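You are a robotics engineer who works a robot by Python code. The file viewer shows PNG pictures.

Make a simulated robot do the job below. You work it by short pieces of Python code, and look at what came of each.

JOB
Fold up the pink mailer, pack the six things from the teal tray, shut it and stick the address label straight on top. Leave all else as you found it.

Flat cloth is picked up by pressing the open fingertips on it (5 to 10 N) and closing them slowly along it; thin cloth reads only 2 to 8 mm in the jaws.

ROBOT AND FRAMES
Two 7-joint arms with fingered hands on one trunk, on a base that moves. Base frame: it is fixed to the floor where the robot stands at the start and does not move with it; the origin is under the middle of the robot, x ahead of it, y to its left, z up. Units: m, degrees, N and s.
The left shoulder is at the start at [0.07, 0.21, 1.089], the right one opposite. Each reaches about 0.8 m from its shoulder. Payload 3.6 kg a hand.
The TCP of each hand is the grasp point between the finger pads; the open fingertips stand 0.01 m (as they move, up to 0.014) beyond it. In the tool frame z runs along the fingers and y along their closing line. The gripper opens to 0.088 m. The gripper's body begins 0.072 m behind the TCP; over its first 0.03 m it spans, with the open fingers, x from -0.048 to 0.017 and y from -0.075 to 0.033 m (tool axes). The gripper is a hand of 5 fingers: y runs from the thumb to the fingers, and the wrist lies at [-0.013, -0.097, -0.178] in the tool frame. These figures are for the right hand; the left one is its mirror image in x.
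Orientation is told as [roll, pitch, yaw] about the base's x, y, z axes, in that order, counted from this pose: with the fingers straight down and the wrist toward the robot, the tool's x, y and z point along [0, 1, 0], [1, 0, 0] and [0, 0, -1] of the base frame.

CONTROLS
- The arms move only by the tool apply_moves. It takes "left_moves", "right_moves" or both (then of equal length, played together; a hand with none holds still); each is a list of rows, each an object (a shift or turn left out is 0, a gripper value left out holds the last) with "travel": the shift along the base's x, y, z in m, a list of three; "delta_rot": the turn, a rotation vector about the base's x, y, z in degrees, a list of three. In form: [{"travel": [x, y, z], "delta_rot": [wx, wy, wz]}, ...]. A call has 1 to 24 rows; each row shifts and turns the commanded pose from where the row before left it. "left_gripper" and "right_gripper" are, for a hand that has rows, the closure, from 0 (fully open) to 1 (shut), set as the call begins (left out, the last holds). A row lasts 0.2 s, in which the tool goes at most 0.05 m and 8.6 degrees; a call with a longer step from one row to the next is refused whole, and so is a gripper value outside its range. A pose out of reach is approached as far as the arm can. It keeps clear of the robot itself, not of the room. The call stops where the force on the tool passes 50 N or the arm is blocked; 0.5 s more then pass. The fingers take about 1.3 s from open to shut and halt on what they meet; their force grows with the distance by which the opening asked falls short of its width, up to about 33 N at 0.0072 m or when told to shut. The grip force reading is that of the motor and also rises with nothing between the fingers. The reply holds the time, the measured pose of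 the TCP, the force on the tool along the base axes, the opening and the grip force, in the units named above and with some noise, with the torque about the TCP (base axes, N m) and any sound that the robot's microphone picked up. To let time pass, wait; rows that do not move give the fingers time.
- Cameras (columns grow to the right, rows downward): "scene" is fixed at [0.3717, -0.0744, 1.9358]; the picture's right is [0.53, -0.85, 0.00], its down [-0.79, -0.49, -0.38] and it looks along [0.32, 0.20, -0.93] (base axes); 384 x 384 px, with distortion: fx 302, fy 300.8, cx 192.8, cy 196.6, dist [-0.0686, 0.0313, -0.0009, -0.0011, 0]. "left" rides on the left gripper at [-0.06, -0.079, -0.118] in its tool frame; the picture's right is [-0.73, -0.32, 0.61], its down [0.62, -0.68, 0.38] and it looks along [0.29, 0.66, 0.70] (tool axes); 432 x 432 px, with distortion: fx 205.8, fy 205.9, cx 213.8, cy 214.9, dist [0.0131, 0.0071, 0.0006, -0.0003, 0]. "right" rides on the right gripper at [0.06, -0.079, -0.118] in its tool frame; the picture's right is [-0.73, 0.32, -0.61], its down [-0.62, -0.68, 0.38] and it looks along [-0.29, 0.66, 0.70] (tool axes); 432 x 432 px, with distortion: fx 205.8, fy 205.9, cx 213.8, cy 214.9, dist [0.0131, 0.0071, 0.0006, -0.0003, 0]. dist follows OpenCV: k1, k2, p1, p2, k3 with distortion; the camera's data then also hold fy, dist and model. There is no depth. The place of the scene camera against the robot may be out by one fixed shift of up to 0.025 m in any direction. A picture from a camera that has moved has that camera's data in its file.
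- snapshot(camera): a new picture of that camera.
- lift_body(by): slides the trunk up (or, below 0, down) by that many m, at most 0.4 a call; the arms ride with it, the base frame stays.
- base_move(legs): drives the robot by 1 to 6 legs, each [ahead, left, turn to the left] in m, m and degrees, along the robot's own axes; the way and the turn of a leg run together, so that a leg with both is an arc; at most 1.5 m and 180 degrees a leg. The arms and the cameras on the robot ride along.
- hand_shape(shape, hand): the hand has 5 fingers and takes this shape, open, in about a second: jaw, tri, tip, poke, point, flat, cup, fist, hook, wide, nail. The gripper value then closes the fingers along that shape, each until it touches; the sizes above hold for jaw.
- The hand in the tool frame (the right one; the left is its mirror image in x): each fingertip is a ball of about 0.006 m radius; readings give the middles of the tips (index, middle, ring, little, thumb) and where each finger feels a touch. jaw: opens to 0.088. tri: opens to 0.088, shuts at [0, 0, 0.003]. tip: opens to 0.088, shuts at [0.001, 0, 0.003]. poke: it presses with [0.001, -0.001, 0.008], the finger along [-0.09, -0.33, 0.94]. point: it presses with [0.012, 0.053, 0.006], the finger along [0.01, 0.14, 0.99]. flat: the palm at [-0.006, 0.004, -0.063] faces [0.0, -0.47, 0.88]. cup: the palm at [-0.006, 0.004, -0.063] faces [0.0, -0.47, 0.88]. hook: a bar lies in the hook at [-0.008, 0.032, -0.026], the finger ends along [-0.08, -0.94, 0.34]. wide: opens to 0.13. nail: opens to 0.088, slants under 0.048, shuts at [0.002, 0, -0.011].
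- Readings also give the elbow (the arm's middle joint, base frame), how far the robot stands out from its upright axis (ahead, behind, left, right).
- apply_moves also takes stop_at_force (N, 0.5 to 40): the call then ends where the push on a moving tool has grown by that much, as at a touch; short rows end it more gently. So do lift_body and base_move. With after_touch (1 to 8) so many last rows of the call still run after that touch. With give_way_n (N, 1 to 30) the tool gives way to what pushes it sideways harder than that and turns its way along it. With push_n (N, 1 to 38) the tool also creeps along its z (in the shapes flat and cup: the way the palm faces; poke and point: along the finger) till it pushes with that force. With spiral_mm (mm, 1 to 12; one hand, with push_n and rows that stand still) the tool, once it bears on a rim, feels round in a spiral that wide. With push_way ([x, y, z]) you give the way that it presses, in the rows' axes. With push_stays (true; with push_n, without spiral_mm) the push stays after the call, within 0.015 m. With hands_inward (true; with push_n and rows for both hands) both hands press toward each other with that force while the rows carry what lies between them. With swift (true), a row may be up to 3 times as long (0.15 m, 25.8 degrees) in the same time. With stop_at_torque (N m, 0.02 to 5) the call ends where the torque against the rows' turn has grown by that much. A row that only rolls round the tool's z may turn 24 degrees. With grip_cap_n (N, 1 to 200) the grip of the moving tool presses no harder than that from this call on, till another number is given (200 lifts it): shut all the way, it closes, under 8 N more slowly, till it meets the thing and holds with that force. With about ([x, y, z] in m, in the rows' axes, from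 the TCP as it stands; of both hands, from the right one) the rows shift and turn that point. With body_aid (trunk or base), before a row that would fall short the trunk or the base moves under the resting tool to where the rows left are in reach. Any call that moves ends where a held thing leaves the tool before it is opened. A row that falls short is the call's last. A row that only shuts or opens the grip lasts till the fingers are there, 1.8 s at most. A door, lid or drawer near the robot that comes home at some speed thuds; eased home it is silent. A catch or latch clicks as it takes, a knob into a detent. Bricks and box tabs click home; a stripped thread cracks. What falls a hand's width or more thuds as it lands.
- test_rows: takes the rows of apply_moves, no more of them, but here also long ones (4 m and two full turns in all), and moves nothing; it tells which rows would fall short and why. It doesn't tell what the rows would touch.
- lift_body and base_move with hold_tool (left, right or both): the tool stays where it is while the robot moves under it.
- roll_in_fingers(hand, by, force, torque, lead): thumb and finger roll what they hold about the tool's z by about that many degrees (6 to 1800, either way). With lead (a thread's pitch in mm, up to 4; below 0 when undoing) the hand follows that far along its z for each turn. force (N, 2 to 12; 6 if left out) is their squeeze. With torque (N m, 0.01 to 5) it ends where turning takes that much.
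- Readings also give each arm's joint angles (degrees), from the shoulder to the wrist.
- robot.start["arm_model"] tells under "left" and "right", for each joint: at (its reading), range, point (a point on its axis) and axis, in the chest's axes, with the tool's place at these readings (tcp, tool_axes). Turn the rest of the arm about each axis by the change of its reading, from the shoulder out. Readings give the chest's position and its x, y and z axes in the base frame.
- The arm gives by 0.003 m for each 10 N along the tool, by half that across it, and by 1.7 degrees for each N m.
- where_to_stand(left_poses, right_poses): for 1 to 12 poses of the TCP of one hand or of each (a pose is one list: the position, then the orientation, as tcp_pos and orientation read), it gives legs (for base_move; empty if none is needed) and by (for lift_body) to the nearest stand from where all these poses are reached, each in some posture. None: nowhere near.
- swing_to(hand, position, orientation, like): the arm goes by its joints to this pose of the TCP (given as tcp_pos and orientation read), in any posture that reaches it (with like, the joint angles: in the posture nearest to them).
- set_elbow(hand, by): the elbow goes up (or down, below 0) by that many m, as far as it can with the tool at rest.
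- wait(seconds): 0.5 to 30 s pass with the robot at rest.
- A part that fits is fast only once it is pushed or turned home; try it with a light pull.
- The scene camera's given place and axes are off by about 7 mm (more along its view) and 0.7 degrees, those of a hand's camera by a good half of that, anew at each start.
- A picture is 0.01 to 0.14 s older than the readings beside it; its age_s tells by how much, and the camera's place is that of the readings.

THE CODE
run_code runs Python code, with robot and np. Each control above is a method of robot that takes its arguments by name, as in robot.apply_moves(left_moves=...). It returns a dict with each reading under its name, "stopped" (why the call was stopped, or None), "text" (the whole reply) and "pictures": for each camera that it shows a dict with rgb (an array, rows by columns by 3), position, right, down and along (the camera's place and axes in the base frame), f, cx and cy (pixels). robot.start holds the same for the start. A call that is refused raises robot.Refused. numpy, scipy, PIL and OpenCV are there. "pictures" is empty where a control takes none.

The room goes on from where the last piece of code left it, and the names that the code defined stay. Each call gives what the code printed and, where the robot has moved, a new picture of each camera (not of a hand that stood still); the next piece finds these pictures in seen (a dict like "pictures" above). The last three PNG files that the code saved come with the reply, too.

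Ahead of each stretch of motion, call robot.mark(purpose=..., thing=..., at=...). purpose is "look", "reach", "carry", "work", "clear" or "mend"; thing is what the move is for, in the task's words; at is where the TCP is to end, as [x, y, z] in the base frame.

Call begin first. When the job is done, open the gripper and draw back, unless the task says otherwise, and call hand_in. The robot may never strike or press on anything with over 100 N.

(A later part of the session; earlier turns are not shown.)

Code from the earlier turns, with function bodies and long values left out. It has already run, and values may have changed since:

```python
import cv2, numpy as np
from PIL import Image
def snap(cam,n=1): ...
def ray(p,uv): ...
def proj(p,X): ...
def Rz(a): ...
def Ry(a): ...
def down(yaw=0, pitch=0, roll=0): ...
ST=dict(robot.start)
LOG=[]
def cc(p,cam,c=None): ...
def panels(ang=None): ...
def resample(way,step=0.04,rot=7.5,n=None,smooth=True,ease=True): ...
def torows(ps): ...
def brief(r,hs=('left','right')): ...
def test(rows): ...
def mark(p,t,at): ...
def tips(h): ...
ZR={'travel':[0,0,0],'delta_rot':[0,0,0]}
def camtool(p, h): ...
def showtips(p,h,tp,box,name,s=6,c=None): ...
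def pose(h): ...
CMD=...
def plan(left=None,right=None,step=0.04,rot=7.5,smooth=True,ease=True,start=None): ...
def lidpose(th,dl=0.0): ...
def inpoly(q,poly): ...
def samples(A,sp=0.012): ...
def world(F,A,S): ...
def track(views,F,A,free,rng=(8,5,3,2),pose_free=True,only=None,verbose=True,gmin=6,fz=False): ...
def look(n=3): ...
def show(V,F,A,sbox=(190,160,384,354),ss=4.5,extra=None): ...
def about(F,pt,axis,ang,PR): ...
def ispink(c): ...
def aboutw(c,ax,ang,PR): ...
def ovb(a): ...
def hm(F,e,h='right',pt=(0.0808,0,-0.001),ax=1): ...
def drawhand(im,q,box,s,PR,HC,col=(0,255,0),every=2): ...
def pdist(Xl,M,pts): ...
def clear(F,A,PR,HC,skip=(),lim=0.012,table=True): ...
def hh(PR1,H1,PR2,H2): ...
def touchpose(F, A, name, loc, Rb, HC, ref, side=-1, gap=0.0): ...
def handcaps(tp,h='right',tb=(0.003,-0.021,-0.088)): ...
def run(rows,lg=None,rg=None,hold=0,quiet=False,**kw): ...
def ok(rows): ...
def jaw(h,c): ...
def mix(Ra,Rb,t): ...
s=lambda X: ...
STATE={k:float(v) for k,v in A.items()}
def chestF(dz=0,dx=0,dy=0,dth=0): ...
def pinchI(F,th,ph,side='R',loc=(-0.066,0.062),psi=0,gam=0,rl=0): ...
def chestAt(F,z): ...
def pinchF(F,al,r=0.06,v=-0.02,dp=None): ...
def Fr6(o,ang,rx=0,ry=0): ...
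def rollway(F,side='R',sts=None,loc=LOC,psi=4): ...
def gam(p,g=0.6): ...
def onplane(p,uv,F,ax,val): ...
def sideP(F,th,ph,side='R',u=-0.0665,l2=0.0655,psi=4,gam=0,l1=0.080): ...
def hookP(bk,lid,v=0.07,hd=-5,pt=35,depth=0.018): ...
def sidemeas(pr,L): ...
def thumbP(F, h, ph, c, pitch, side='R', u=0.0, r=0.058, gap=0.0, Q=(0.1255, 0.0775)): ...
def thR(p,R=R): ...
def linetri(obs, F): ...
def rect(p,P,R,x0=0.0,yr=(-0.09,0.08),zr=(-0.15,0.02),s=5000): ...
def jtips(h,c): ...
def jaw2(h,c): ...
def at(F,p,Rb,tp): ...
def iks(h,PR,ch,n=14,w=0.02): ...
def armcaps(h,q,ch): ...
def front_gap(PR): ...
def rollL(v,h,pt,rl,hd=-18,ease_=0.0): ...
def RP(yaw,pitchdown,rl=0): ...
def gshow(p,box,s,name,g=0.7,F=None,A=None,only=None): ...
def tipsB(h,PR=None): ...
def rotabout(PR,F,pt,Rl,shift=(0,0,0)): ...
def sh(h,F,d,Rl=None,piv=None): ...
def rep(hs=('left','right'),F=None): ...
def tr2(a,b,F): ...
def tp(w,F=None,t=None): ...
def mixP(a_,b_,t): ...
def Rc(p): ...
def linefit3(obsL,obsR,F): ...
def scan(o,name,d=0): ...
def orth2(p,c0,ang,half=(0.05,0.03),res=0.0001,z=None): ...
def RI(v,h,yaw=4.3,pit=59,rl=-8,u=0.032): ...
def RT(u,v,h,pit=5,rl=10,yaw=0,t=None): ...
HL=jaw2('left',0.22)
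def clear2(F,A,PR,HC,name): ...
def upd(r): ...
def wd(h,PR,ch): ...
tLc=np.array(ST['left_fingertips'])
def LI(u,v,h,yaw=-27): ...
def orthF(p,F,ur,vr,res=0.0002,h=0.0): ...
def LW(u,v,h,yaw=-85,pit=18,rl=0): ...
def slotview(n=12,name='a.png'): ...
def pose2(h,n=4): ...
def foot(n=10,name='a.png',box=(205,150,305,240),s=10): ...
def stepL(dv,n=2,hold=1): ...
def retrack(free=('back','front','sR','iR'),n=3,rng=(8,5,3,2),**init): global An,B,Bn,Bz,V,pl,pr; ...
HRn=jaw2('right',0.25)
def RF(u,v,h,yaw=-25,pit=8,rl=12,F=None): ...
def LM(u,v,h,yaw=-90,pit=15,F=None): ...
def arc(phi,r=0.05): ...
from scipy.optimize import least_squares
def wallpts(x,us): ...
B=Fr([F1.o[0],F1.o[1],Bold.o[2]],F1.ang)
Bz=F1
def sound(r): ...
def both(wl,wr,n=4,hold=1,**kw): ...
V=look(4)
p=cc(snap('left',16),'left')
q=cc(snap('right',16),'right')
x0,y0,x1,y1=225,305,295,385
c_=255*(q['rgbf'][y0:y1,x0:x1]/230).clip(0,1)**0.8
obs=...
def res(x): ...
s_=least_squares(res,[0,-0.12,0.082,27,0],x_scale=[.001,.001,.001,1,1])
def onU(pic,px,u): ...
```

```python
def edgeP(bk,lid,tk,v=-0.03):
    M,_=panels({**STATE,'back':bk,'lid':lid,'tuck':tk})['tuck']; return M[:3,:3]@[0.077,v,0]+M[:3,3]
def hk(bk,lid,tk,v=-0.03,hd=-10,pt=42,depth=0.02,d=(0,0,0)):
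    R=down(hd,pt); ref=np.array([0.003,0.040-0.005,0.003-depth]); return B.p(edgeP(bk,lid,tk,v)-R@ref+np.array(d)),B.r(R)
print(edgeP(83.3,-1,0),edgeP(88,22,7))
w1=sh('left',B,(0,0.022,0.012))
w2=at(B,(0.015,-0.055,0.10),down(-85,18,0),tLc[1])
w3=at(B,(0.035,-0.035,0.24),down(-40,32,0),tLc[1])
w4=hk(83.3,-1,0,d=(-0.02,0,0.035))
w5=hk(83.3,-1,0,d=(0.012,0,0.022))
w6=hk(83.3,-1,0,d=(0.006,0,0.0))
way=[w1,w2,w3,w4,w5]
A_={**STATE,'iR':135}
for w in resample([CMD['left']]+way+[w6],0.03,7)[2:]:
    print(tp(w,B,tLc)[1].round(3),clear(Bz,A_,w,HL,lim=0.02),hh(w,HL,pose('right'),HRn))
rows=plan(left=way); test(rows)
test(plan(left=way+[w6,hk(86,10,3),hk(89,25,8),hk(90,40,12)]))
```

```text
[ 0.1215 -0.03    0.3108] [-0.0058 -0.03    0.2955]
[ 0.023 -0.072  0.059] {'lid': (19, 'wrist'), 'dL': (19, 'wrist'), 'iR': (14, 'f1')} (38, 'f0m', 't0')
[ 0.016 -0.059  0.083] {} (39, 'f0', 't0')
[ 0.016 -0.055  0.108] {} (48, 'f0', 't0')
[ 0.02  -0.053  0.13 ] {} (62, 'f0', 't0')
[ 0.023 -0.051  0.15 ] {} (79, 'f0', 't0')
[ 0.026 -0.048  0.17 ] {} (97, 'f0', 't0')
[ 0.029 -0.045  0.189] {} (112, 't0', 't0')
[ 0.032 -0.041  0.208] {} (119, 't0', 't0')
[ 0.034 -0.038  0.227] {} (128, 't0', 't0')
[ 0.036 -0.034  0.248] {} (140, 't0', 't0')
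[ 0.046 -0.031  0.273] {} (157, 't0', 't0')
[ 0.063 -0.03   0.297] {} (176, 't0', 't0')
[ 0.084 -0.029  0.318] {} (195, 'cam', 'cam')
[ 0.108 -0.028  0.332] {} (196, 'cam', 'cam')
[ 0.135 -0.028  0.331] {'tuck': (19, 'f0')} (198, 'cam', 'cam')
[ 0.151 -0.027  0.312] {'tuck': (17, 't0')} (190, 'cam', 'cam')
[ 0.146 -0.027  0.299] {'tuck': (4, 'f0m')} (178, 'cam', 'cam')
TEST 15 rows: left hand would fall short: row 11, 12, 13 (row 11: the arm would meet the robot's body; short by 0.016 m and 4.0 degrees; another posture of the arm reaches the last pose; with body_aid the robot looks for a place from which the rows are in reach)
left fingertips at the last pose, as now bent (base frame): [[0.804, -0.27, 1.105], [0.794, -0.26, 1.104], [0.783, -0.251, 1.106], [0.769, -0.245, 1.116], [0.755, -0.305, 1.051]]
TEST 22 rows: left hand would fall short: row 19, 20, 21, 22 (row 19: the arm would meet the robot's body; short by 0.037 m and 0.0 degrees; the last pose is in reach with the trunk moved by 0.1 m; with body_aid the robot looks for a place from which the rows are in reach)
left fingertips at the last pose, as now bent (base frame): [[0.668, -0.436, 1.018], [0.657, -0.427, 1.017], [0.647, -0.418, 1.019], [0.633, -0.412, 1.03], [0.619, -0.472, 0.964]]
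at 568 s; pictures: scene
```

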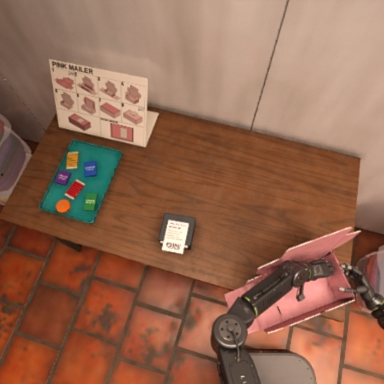

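```python
import io,contextlib
def qtest(rows):
    with contextlib.redirect_stdout(io.StringIO()): t=test(rows)
    return t.split('\n')[0][:170]
def mkway(v,hd,pt):
    k=dict(v=v,hd=hd,pt=pt)
    w3=at(B,(0.04,v-0.0,0.22),down((hd-85)/2,(pt+18)/2,0),tLc[1])
    return [w1,w2,w3,hk(83.3,-1,0,d=(-0.02,0,0.035),**k),hk(83.3,-1,0,d=(0.014,0,0.022),**k)],[hk(83.3,-1,0,d=(0.008,0,0),**k),hk(86,10,3,**k),hk(89,22,7,**k),hk(90,32,10,**k)]
for v in (-0.03,0.02,0.06):
    for hd in (-10,-30,-45):
        for pt in (30,45):
            a_,b_=mkway(v,hd,pt); print(v,hd,pt,qtest(plan(left=a_+b_)))
```

```text
-0.03 -10 30 left hand would fall short: row 20, 21 (row 20: the arm would meet the robot's body; short by 0.006 m and 0.0 degrees; the last pose is in reach with the trunk moved by -
-0.03 -10 45 left hand would fall short: row 18, 19, 20, 21 (row 18: the arm would meet the robot's body; short by 0.019 m and 0.0 degrees; the last pose is in reach with the trunk mo
-0.03 -30 30 every row is in reach
-0.03 -30 45 every row is in reach
-0.03 -45 30 every row is in reach
-0.03 -45 45 every row is in reach
0.02 -10 30 left hand would fall short: row 21 (row 21: the arm would meet the robot's body; short by 0.005 m and 0.0 degrees; the last pose is in reach with the trunk moved by -0.05
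0.02 -10 45 left hand would fall short: row 18, 19, 20, 21 (row 18: the arm would meet the robot's body; short by 0.008 m and 0.0 degrees; the last pose is in reach with the trunk mo
0.02 -30 30 every row is in reach
0.02 -30 45 every row is in reach
0.02 -45 30 left hand would fall short: row 17 (row 17: joint 4, 6 at its end (1 is at the shoulder); short by 0.006 m and 0.0 degrees; the last pose is in reach with the trunk moved
0.02 -45 45 every row is in reach
0.06 -10 30 every row is in reach
0.06 -10 45 left hand would fall short: row 19 (row 19: the arm would meet the robot's body; short by 0.029 m and 0.0 degrees; another posture of the arm reaches the last pose; with 
0.06 -30 30 left hand would fall short: row 17, 18 (row 17: joint 4, 6 at its end (1 is at the shoulder); short by 0.028 m and 0.0 degrees; the last pose is in reach with the trunk m
0.06 -30 45 left hand would fall short: row 18, 19 (row 18: joint 4, 6 at its end (1 is at the shoulder); short by 0.037 m and 0.0 degrees; the last pose is in reach with the trunk m
0.06 -45 30 left hand would fall short: row 17, 18 (row 17: joint 4 at its end (1 is at the shoulder); short by 0.037 m and 0.0 degrees; the last pose is in reach with the trunk move
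0.06 -45 45 left hand would fall short: row 16, 17, 18 (row 16: joint 4 at its end (1 is at the shoulder); short by 0.007 m and 0.0 degrees; the last pose is in reach with the trunk
at 568 s; pictures: scene
```

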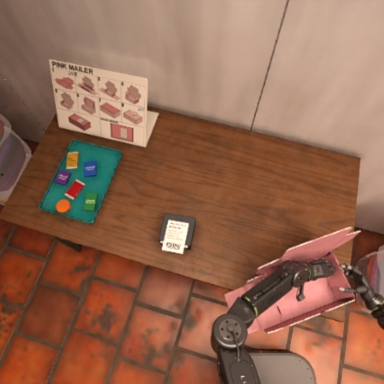

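```python
def hk(bk,lid,tk,v=-0.03,hd=-30,pt=35,depth=0.02,d=(0,0,0)):
    R=down(hd,pt); ref=np.array([-0.0057,0.043,0.004-depth]); return B.p(edgeP(bk,lid,tk,v)+[0.008,0,0]-R@ref+np.array(d)),B.r(R)
a_,b_=mkway(-0.03,-30,35)
for w in resample(a_[2:]+b_[:1],0.02,7): print(tp(w,B,tLc)[0].round(3),clear(Bz,A_,w,HL,lim=0.02))
ok(plan(left=a_+b_))
mark('mend','pink mailer: pull the back wall upright by the lid',a_[-1][0])
r=run(ok(plan(left=a_)))
rep()
retrack(iR=135,rng=(10,8,5,3,2))
show(V,Bz,STATE,sbox=(170,150,384,364),ss=4)
```

```text
[ 0.028 -0.038  0.22 ] {}
[ 0.029 -0.038  0.229] {}
[ 0.033 -0.038  0.248] {}
[ 0.038 -0.039  0.267] {}
[ 0.047 -0.039  0.284] {}
[ 0.059 -0.038  0.301] {}
[ 0.074 -0.037  0.314] {}
[ 0.093 -0.036  0.323] {'tuck': (16, 'f2')}
[ 0.112 -0.035  0.327] {'tuck': (14, 'f1')}
[ 0.131 -0.035  0.325] {'tuck': (14, 'f0')}
[ 0.148 -0.035  0.319] {'tuck': (15, 't0')}
[ 0.149 -0.034  0.301] {'tuck': (12, 't0')}
[ 0.145 -0.034  0.293] {'lid': (18, 't0'), 'tuck': (6, 'f0m')}
TEST 18 rows: every row is in reach
left fingertips at the last pose, as now bent (base frame): [[0.679, -0.411, 1.036], [0.673, -0.398, 1.035], [0.666, -0.386, 1.037], [0.657, -0.376, 1.048], [0.616, -0.43, 0.989]]
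TEST 13 rows: every row is in reach
left fingertips at the last pose, as now bent (base frame): [[0.8, -0.263, 1.099], [0.793, -0.251, 1.098], [0.786, -0.238, 1.1], [0.777, -0.228, 1.111], [0.736, -0.282, 1.052]]
t 572.4 stopped: None
  left [0.765, -0.2701, 1.0811] [0.2, -35.1, 20.9] F [-0.5, -0.2, -0.1] M [-0.02, 0.01, 0.03] open 0.0695 grip 0.1 q [74.6, 27.4, -70.9, 108.6, 14.6, -74.3, 67.5]
  | right_touch: [-, -, -, -, [-0.0012, -0.0372, -0.0362]]
  | left joints allow a turn about the tool's z of: [180.0, -10.0]
  err left [-0.4 -0.5  2.5] [ 0.1 -0.1  0.2]
left F [-0.5  0.3 -0.1] tips [[0.152, -0.0341, 0.3186], [0.1587, -0.0221, 0.3182], [0.1642, -0.0085, 0.321], [0.0953, 0.0034, 0.2718]]
    touch [None, None, None, None, None]
right F [ 1.  -1.  15.2] tips [[0.0239, -0.131, 0.081], [0.0232, -0.1308, 0.0668], [0.0209, -0.1333, 0.053], [-0.0417, -0.0879, 0.0835]]
    touch [None, None, None, None, [-0.0614, -0.1223, 0.0801]]
track [-0.1815 -0.0859] 37.2 {'back': 83.1, 'front': 84.5, 'sR': 88.1, 'iR': 131.1} med 0.36 [95, 15, 81]
at 572 s; pictures: scene, right, left, a.png, b.png, c.png
```

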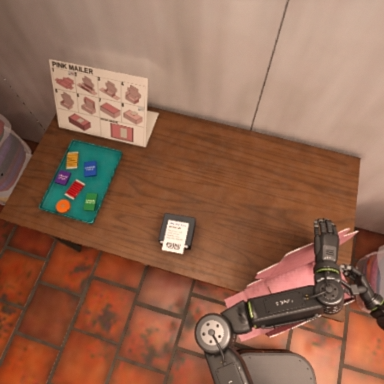

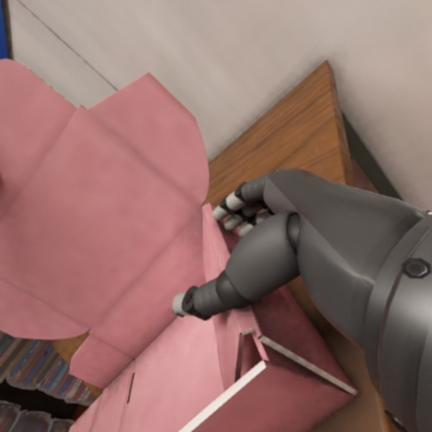

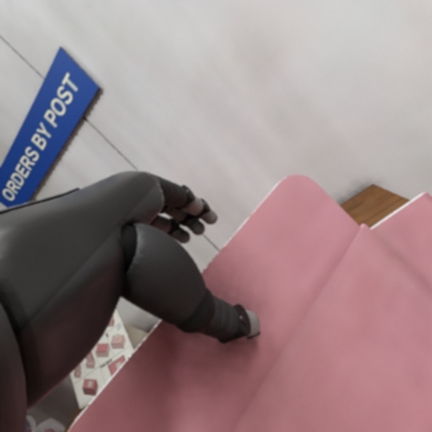

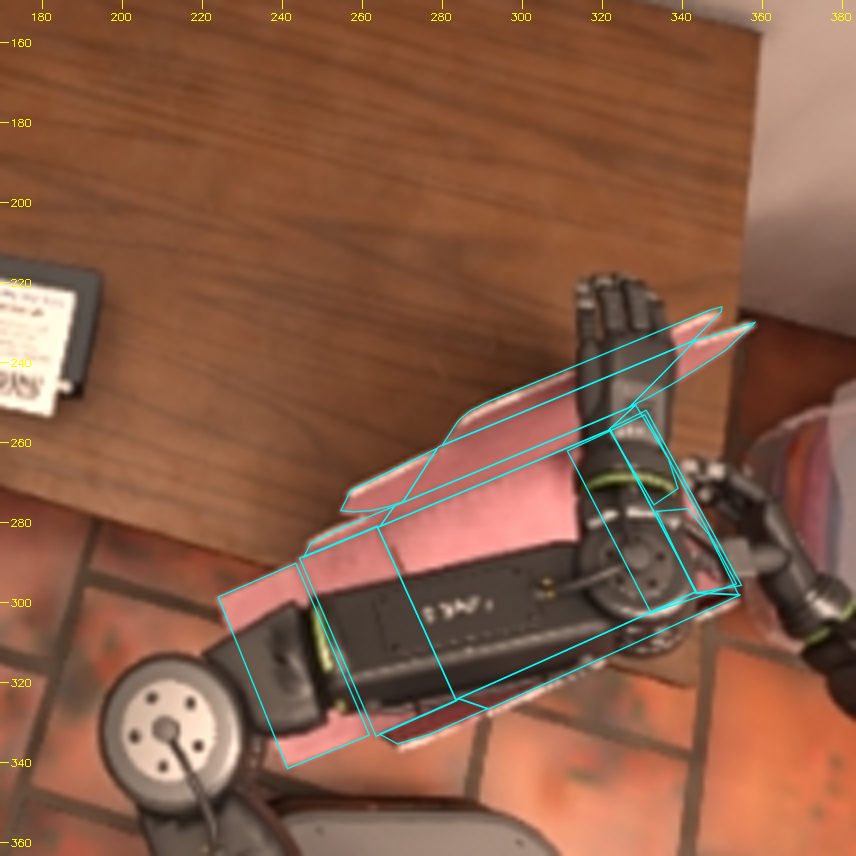

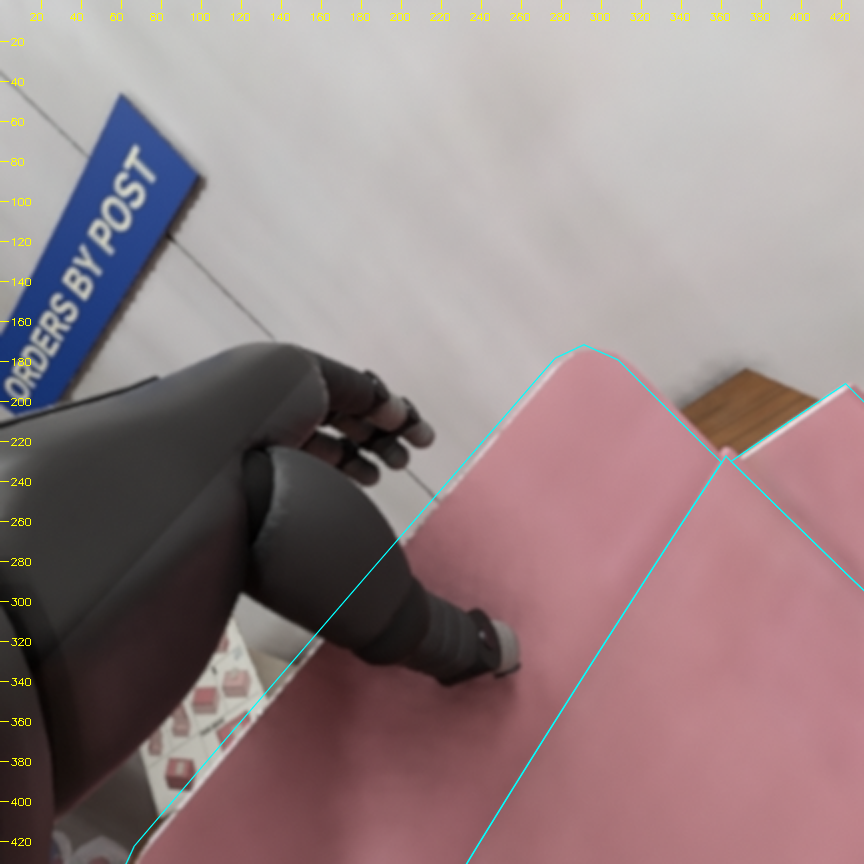

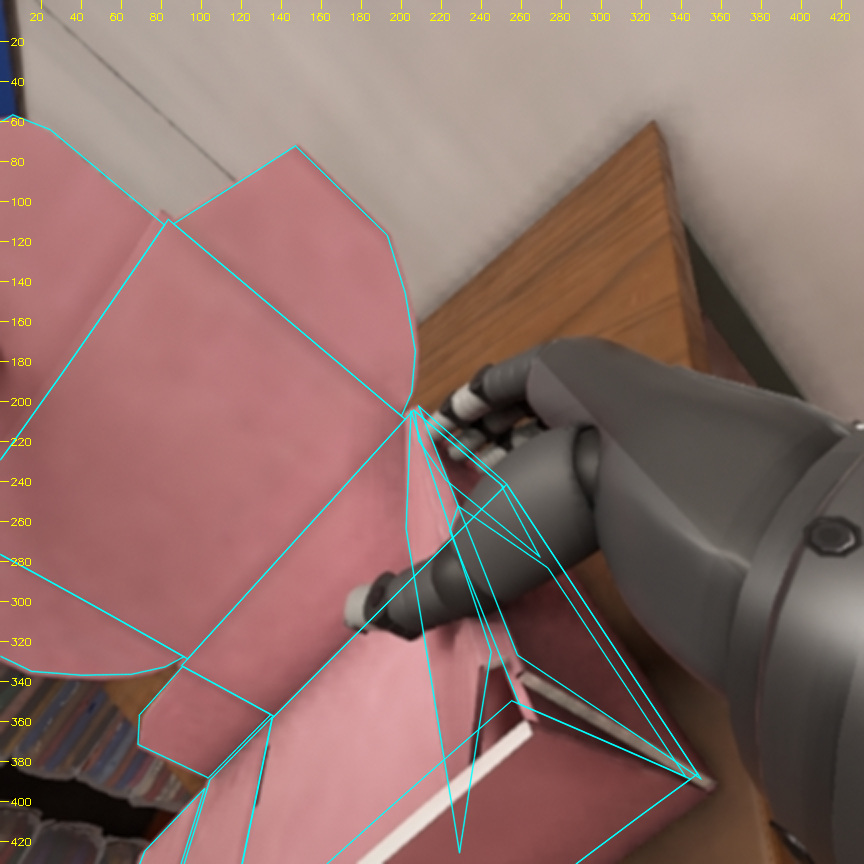

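```python
b_=[hk(83.3,-1,0,d=(0.006,0,0)),hk(86,8,3),hk(89,22,7)]
wr=sh('right',B,(0,0.004,0),Rz(-2),(-0.061,-0.122,0.08))
rowsL=plan(left=b_,step=0.02)['left']; n=len(rowsL)
rowsR=torows([mixP(CMD['right'],wr,min(1,i/3)) for i in range(n+1)])
rows={'left':rowsL,'right':rowsR}; ok(rows)
mark('mend','pink mailer: pull the back wall upright by the lid',b_[-1][0])
r=run(rows,hold=1); rep()
retrack(free=('back','lid','tuck','front','sR','iR'),back=88,lid=22,tuck=7,rng=(12,8,5,3,2))
show(V,Bz,STATE,sbox=(170,150,384,364),ss=4)
```

```text
TEST 10 rows: every row is in reach
left fingertips at the last pose, as now bent (base frame): [[0.703, -0.379, 1.06], [0.698, -0.366, 1.06], [0.69, -0.353, 1.063], [0.678, -0.345, 1.072], [0.64, -0.401, 1.013]]
right fingertips at the last pose, as now bent (base frame): [[0.796, -0.421, 0.859], [0.795, -0.422, 0.845], [0.795, -0.425, 0.831], [0.798, -0.437, 0.819], [0.72, -0.442, 0.861]]
t 575.2 stopped: None
  left [0.6689, -0.3893, 1.0384] [0.3, -35.0, 23.2] F [2.1, 0.4, 1.2] M [-0.02, -0.03, 0.03] open 0.0702 grip 0.1 q [131.2, -0.4, -129.5, 130.0, 35.8, -80.6, 142.0]
  right [0.7606, -0.4344, 0.862] [88.2, 3.8, 15.8] F [1.7, -1.7, 11.6] M [-0.56, 0.29, 0.14] open 0.0663 grip 0.1 q [32.3, 53.8, -71.8, 97.3, 75.7, 22.4, 70.7]
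  | left_touch: [[-0.0079, 0.0362, -0.0154], -, -, -, -]
  | right_touch: [-, -, -, -, [-0.0022, -0.0379, -0.0376]]
  | left joints allow a turn about the tool's z of: [250.0, -40.0]
  | right joints allow a turn about the tool's z of: [20.0, -80.0]
  err left [-1.1 -1.6 -1.8] [ 0.1  0.  -0.1]
  err right [ 1.4 -1.6  5.5] [-0.6  0.7  0.7]
left F [ 1.6 -1.4  1.2] tips [[0.0036, -0.0339, 0.2744], [0.0109, -0.0223, 0.275], [0.0165, -0.0087, 0.2778], [-0.0524, 0.0035, 0.2287]]
    touch [[-0.0106, -0.0294, 0.2877], None, None, None, None]
right F [-0.4 -2.4 11.6] tips [[0.0259, -0.1342, 0.0805], [0.0251, -0.134, 0.0662], [0.0226, -0.1363, 0.0524], [-0.0363, -0.0863, 0.0831]]
    touch [None, None, None, None, [-0.06, -0.1199, 0.0789]]
track [-0.182  -0.0828] 37.3 {'back': 90.7, 'lid': 23.0, 'tuck': 2.0, 'front': 83.6, 'sR': 88.7, 'iR': 137.2} med 0.33 [170, 59, 94]
at 575 s; pictures: scene, left, a.png, b.png, c.png
```

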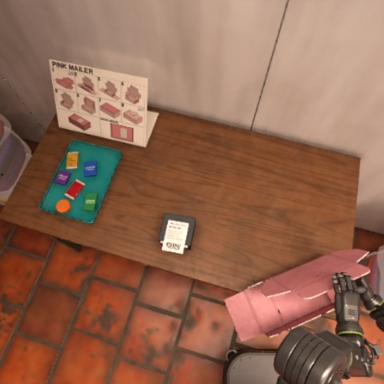

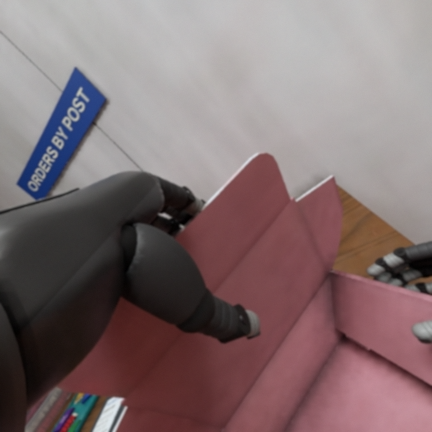

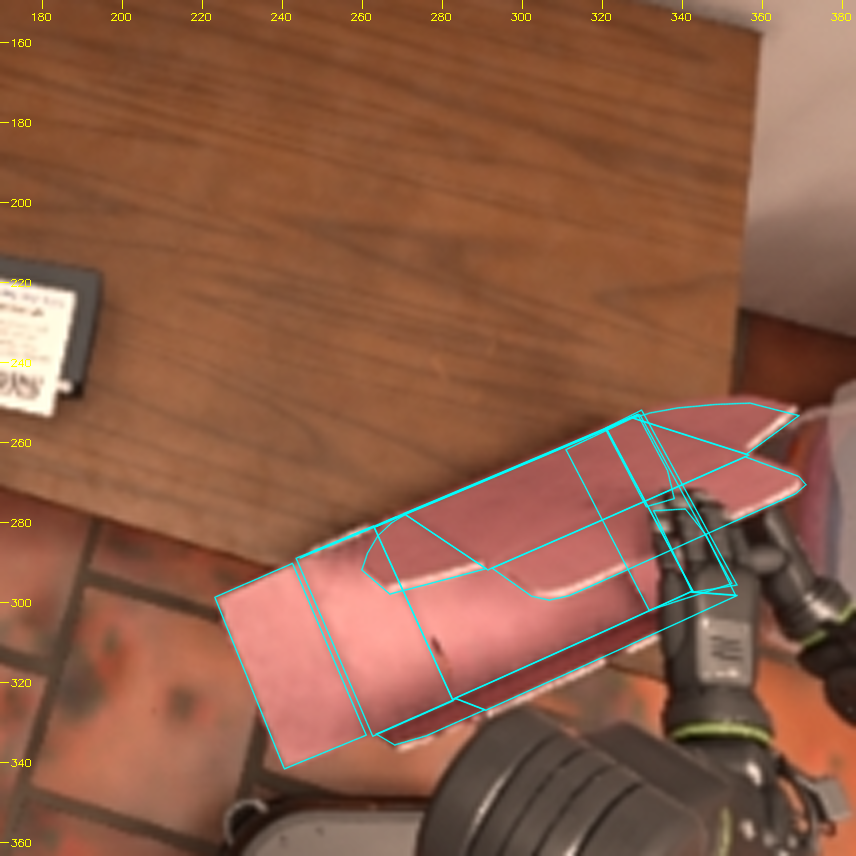

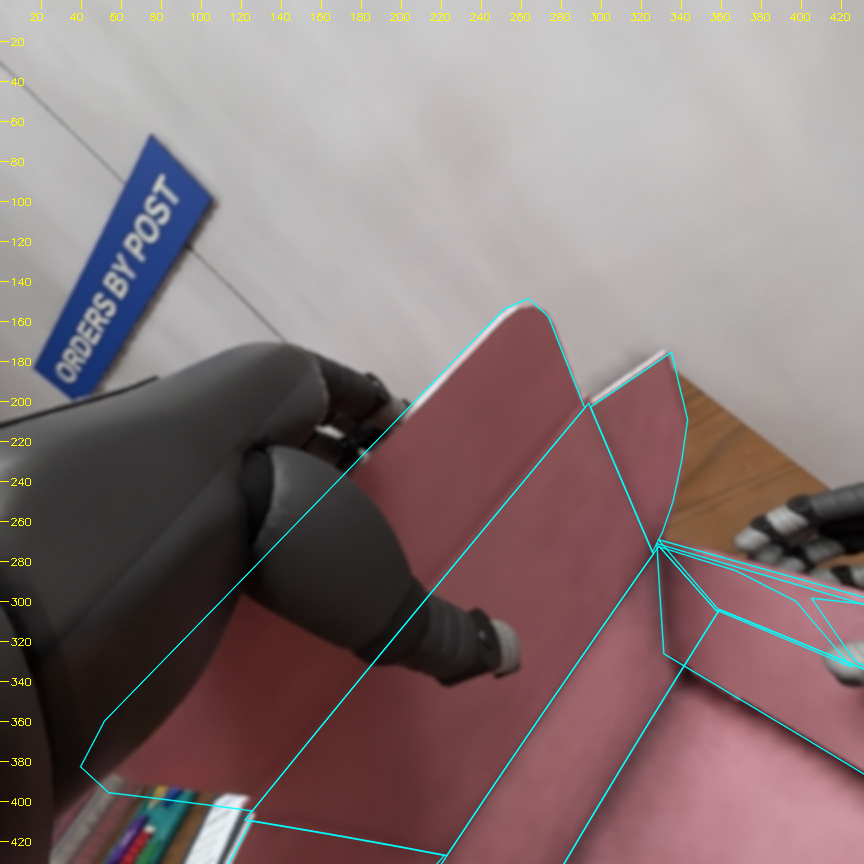

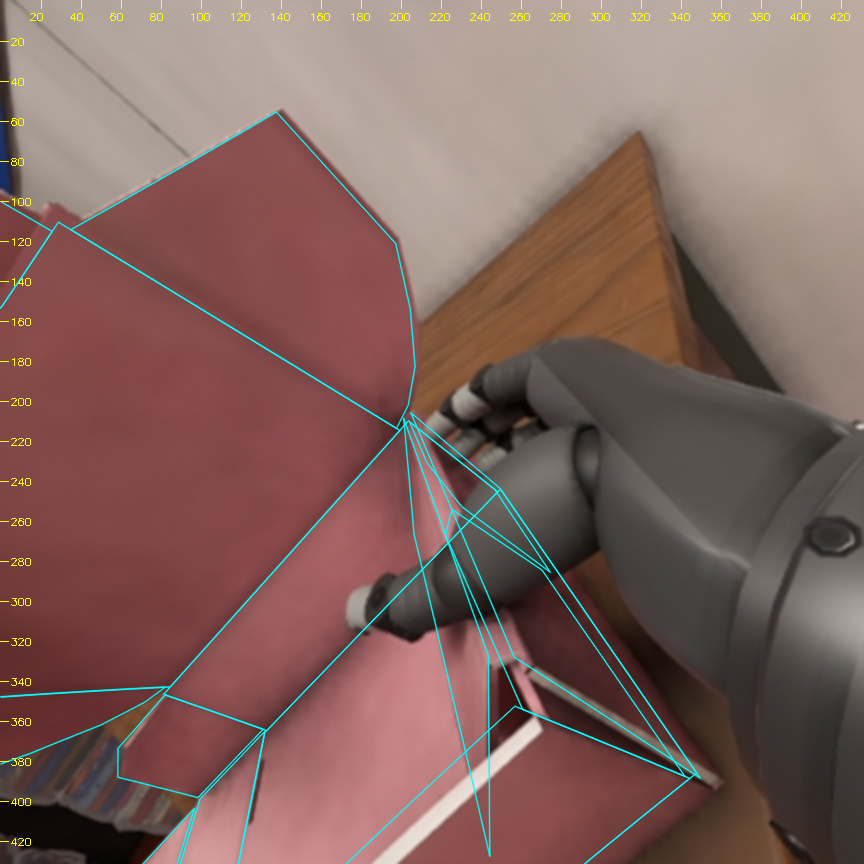

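```python
A2={**STATE,'back':90,'lid':0,'tuck':0}
def frontP(fr,yaw=-40,pit=10,v=-0.045,s=0.058,gap=0.0):
    return touchpose(Bz,{**A2,'front':fr},'front',(-s,v),down(yaw,pit,0),HL,tLc[1],side=-1,gap=gap)
for yaw,pit in ((-40,10),(-30,15),(-45,20),(-60,15)):
    w,c=frontP(83.6,yaw,pit); w9,c9=frontP(90.5,yaw,pit)
    print(yaw,pit,c,c9,tp(w,B,tLc).round(3).tolist(),hh(w,HL,pose('right'),HRn),clear(Bz,A2,w,HL))
def mk2(yaw,pit):
    f0=frontP(83.6,yaw,pit,gap=0.012)[0]
    up=(f0[0]+B.R@np.array([0.0,0,0.06]),f0[1])
    mid=at(B,(-0.02,-0.04,0.27),down(-40,35,0),tLc[1])
    return [hk(90,11,1),hk(90,0,0,d=(0.002,0,0)),hk(90,0,0,d=(0.012,0,0.02)),hk(90,0,0,d=(-0.025,0,0.04)),mid,up,f0]
for yaw,pit in ((-40,10),(-30,15),(-45,20),(-60,15)):
    print(yaw,pit,qtest(plan(left=mk2(yaw,pit)+[frontP(90.5,yaw,pit)[0]])))
```

```text
-40 10 ('f3', array([-74., -21.])) ('f3', array([-76., -21.])) [[-0.12, -0.056, 0.052], [-0.111, -0.045, 0.052], [-0.102, -0.034, 0.056], [-0.096, -0.023, 0.067], [-0.179, -0.001, 0.039]] (68, 'f1m', 't') {'front': (0, 'f3')}
-30 15 ('f3', array([-74., -19.])) ('f3', array([-76., -19.])) [[-0.112, -0.057, 0.052], [-0.105, -0.045, 0.053], [-0.098, -0.033, 0.057], [-0.095, -0.02, 0.068], [-0.178, -0.014, 0.033]] (65, 'f1m', 't') {'front': (0, 'f3')}
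-45 20 ('f3', array([-73., -21.])) ('f3', array([-75., -21.])) [[-0.121, -0.055, 0.052], [-0.11, -0.045, 0.052], [-0.101, -0.034, 0.056], [-0.096, -0.022, 0.067], [-0.171, 0.003, 0.025]] (72, 'f1m', 't') {'front': (0, 'f3')}
-60 15 ('f3', array([-77., -25.])) ('f3', array([-76., -26.])) [[-0.129, -0.052, 0.051], [-0.117, -0.045, 0.051], [-0.105, -0.037, 0.055], [-0.096, -0.028, 0.066], [-0.165, 0.019, 0.031]] (73, 'f2m', 't0') {'front': (0, 'f3')}
-40 10 every row is in reach
-30 15 left hand would fall short: row 12, 13, 14 (row 12: the arm would meet the robot's body; short by 0.033 m and 4.0 degrees; another posture of the arm reaches the last pos
-45 20 left hand would fall short: row 13, 14 (row 13: the arm would meet the robot's body; short by 0.017 m and 1.0 degrees; another posture of the arm reaches the last pose; w
-60 15 every row is in reach
at 575 s; pictures: scene
```

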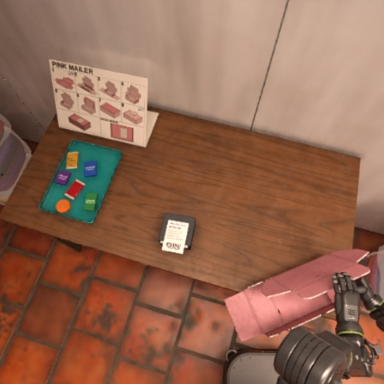

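```python
wr=sh('right',B,(0,0.003,-0.003),Ry(-1.5),(0.025,-0.128,0.064))
wayL=[hk(90,11,1),hk(90,0,0,d=(0.002,0,0)),hk(90,0,0,d=(0.012,0,0.004))]
rowsL=[ZR]*2+plan(left=wayL,step=0.016)['left']; n=len(rowsL)
rowsR=torows([mixP(CMD['right'],wr,min(1,i/3)) for i in range(n+1)])
rows={'left':rowsL,'right':rowsR}; ok(rows)
mark('mend','pink mailer: ease the lid back with the back wall upright',wayL[-1][0])
r=run(rows); rep()
retrack(free=('back','lid','tuck','front','sR','iR'),back=90,lid=2,tuck=0,rng=(12,8,5,3,2))
show(V,Bz,STATE,sbox=(170,150,384,364),ss=4)
```

```text
TEST 10 rows: every row is in reach
left fingertips at the last pose, as now bent (base frame): [[0.763, -0.293, 1.083], [0.758, -0.28, 1.084], [0.75, -0.267, 1.087], [0.738, -0.259, 1.096], [0.7, -0.315, 1.037]]
right fingertips at the last pose, as now bent (base frame): [[0.793, -0.42, 0.856], [0.793, -0.42, 0.842], [0.793, -0.423, 0.828], [0.796, -0.435, 0.815], [0.717, -0.441, 0.857]]
t 578.3 stopped: None
  left [0.7302, -0.3022, 1.065] [0.4, -34.9, 23.6] F [0.1, -0.9, -1.0] M [0.02, -0.06, 0.02] open 0.0691 grip 0.1 q [126.7, 14.2, -131.4, 117.5, 28.7, -66.0, 125.9]
  right [0.7572, -0.4344, 0.8588] [88.8, 2.8, 16.1] F [3.9, -5.0, 16.6] M [-0.79, 0.44, 0.33] open 0.0672 grip 0.1 q [32.4, 53.2, -72.5, 96.4, 73.8, 23.8, 71.7]
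  | right_touch: [-, -, -, -, [0.0011, -0.038, -0.0378]]
  | left joints allow a turn about the tool's z of: [290.0, -70.0]
  | right joints allow a turn about the tool's z of: [20.0, -70.0]
  err left [ 0.6 -0.5 -0.2] [0.2 0.1 0.3]
  err right [ 2.6 -1.7  6.8] [-1.1  0.7  1. ]
left F [-0.7 -0.6 -1. ] tips [[0.1086, -0.0346, 0.3005], [0.1166, -0.0229, 0.3002], [0.1221, -0.0092, 0.303], [0.0531, 0.0027, 0.254]]
    touch [None, None, None, None, None]
right F [-1.7 -6.1 16.6] tips [[0.0246, -0.1349, 0.0787], [0.0241, -0.1348, 0.0644], [0.0219, -0.1371, 0.0506], [-0.038, -0.0865, 0.085]]
    touch [None, None, None, None, [-0.0613, -0.121, 0.0787]]
track [-0.1802 -0.0831] 37.4 {'back': 92.2, 'lid': 3.4, 'tuck': 365.3, 'front': 78.5, 'sR': 90.9, 'iR': 137.4} med 0.41 [78, 25, 123]
at 578 s; pictures: scene, left, a.png, b.png, c.png
```

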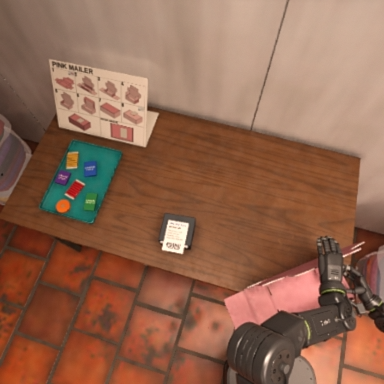

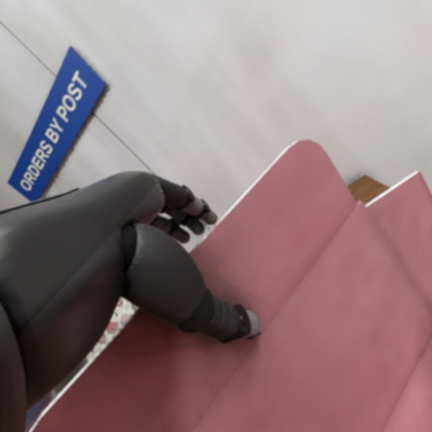

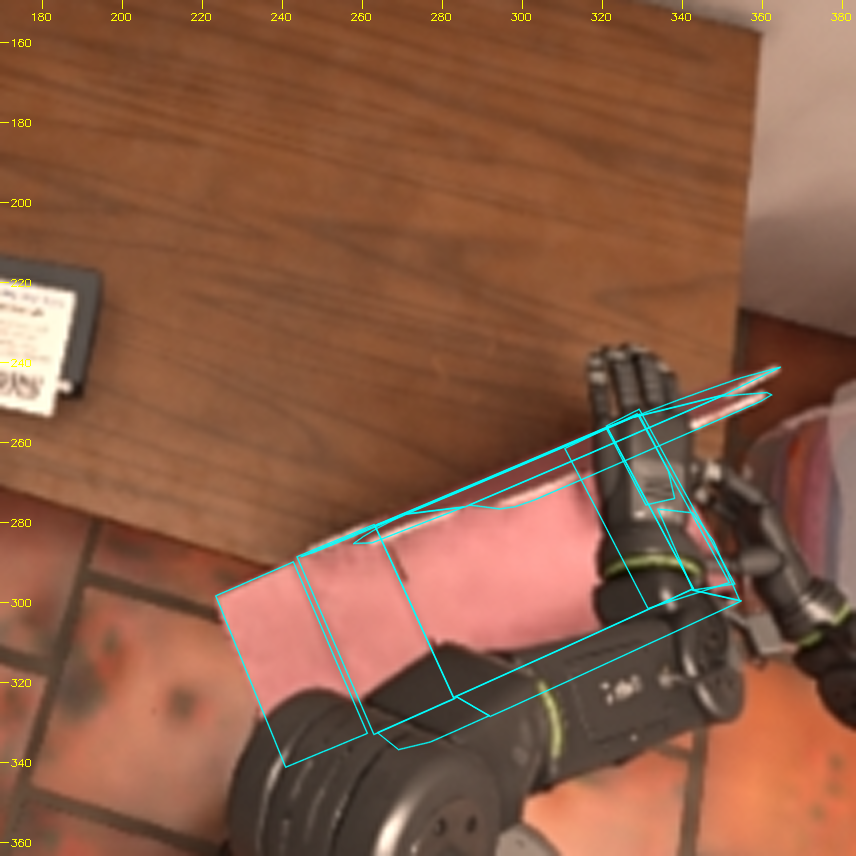

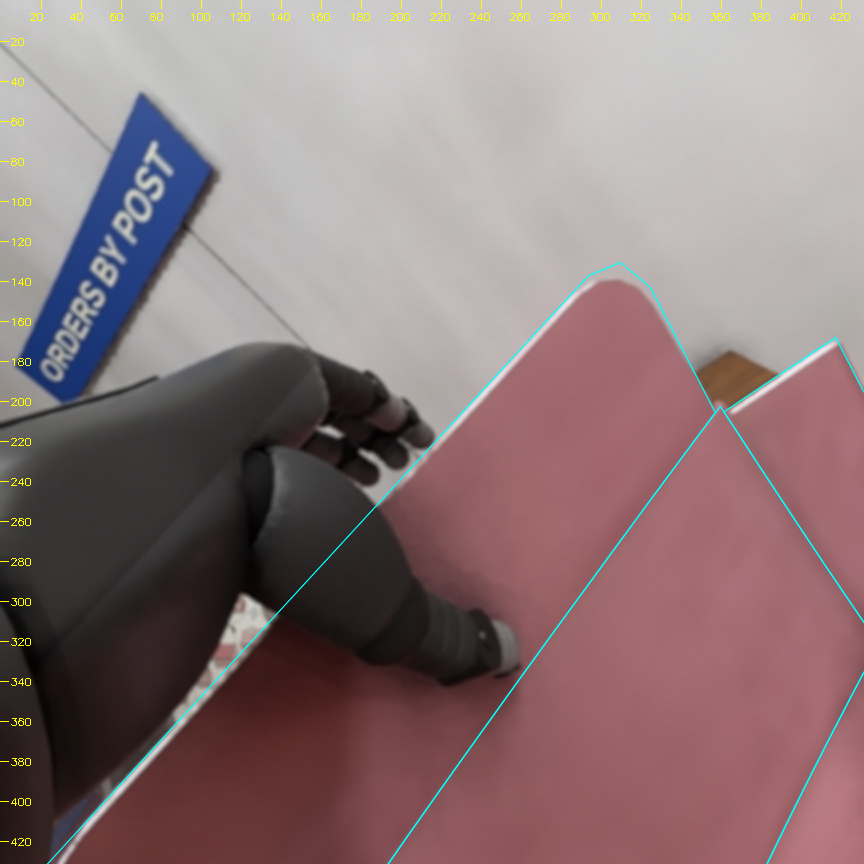

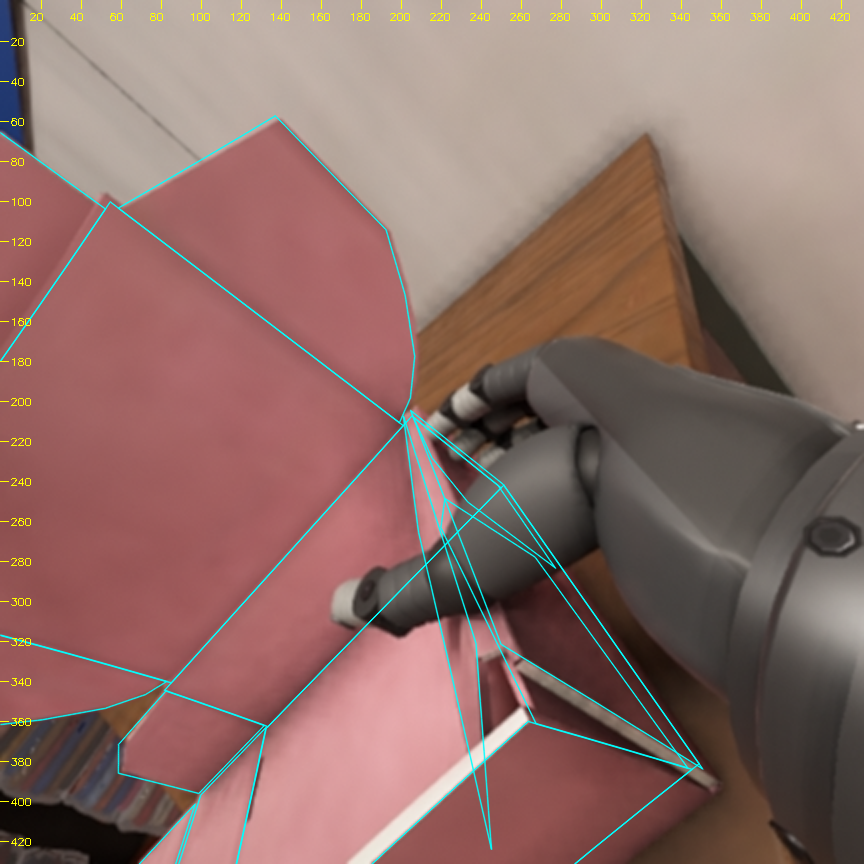

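```python
STATE.update(tuck=3,front=83.6,back=91,lid=5)
A2=dict(STATE)
def frontP(fr,yaw=-50,pit=12,v=-0.055,s=0.05,gap=0.0):
    return touchpose(Bz,{**A2,'front':fr},'front',(-s,v),down(yaw,pit,0),HL,tLc[1],side=-1,gap=gap)
f0,c=frontP(83.6,gap=0.010); print(c,tp(f0,B,tLc).round(3))
way=[sh('left',B,(-0.012,0,0.03)),sh('left',B,(-0.07,0,0.04)),at(B,(-0.04,-0.045,0.28),down(-42,30,0),tLc[1]),(f0[0]+B.R@np.array([-0.002,0,0.06]),f0[1]),f0]
for w in resample([CMD['left']]+way,0.03,7): print(tp(w,B,tLc)[0].round(3),clear(Bz,A2,w,HL,lim=0.015),hh(w,HL,pose('right'),HRn))
print(qtest(plan(left=way+[frontP(91)[0]])))
```

```text
('f3', array([-78., -32.])) [[-0.134 -0.064  0.042]
 [-0.123 -0.055  0.043]
 [-0.112 -0.046  0.047]
 [-0.105 -0.035  0.058]
 [-0.182  0.     0.027]]
[ 0.107 -0.033  0.299] {'tuck': (0, 't0')} (206, 't0', 't0')
[ 0.104 -0.033  0.314] {'tuck': (1, 't0')} (217, 't0', 't0')
[ 0.084 -0.033  0.333] {} (227, 't0', 't0')
[ 0.055 -0.032  0.338] {} (225, 't0', 't0')
[ 0.025 -0.036  0.337] {} (221, 't0', 't0')
[-0.002 -0.043  0.324] {} (209, 't0', 'cam')
[-0.026 -0.05   0.304] {} (188, 't0', 'cam')
[-0.047 -0.055  0.282] {} (169, 't0', 'cam')
[-0.067 -0.058  0.258] {} (153, 'f0', 'cam')
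[-0.085 -0.06   0.232] {} (128, 'f0', 'cam')
[-0.102 -0.061  0.206] {} (105, 'f0', 'cam')
[-0.116 -0.062  0.178] {} (88, 'f0', 'cam')
[-0.128 -0.063  0.148] {} (79, 'f0', 'cam')
[-0.135 -0.064  0.117] {} (75, 'f0m', 'cam')
[-0.136 -0.064  0.087] {} (73, 'f2', 't')
[-0.135 -0.064  0.057] {'front': (9, 'f3')} (71, 'f1m', 't')
[-0.134 -0.064  0.042] {'front': (9, 'f3m')} (70, 'f2m', 't')
every row is in reach
at 578 s; pictures: scene
```

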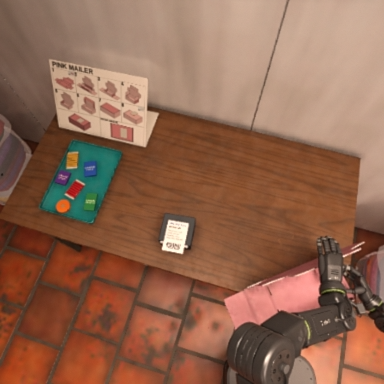

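```python
way=[sh('left',B,(-0.018,0,0.014)),sh('left',B,(-0.04,0,0.034)),sh('left',B,(-0.08,0,0.04))]+way[2:]
f1=frontP(91,gap=-0.001)[0]
rows=plan(left=way)['left']+torows([mixP(f0,f1,t) for t in np.linspace(0,1,6)])
ok({'left':rows})
mark('mend','pink mailer: push the front wall upright',f1[0])
r=run({'left':rows},hold=1); rep()
retrack(free=('back','lid','front','sR','iR'),front=89,rng=(10,8,5,3,2))
show(V,Bz,STATE,sbox=(170,150,384,364),ss=4)
```

```text
TEST 17 rows: every row is in reach
left fingertips at the last pose, as now bent (base frame): [[0.657, -0.49, 0.832], [0.657, -0.476, 0.832], [0.655, -0.461, 0.835], [0.651, -0.45, 0.846], [0.577, -0.49, 0.815]]
t 582.5 stopped: None
  left [0.615, -0.488, 0.8251] [0.4, -12.2, 3.8] F [-3.7, -2.9, -0.5] M [0.05, -0.09, 0.04] open 0.0691 grip 0.0 q [86.1, 2.2, -126.2, 118.3, 16.1, -75.8, 116.1]
  | left_touch: [-, -, -, [0.0385, 0.0433, -0.0095], -]
  | right_touch: [-, -, -, -, [0.0013, -0.0384, -0.0362]]
  | left joints allow a turn about the tool's z of: [220.0, -50.0]
  err left [-1.2 -0.4 -0.6] [ 0.3 -0.2  0.2]
left F [-4.5  1.3 -0.5] tips [[-0.1152, -0.0633, 0.0479], [-0.1037, -0.0548, 0.0472], [-0.0931, -0.0449, 0.0506], [-0.1628, 0.0005, 0.0308]]
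    touch [None, None, None, [-0.0817, -0.0353, 0.0607], None]
right F [-0.3 -4.  19.7] tips [[0.0228, -0.1321, 0.0794], [0.0223, -0.132, 0.0651], [0.0201, -0.1343, 0.0512], [-0.0405, -0.0842, 0.084]]
    touch [None, None, None, None, [-0.0624, -0.1162, 0.0795]]
track [-0.1784 -0.0829] 35.7 {'back': 91.1, 'lid': 3.2, 'front': 87.8, 'sR': 89.4, 'iR': 136.3} med 0.41 [132, 17, 104]
at 582 s; pictures: scene, left, a.png, b.png, c.png
```

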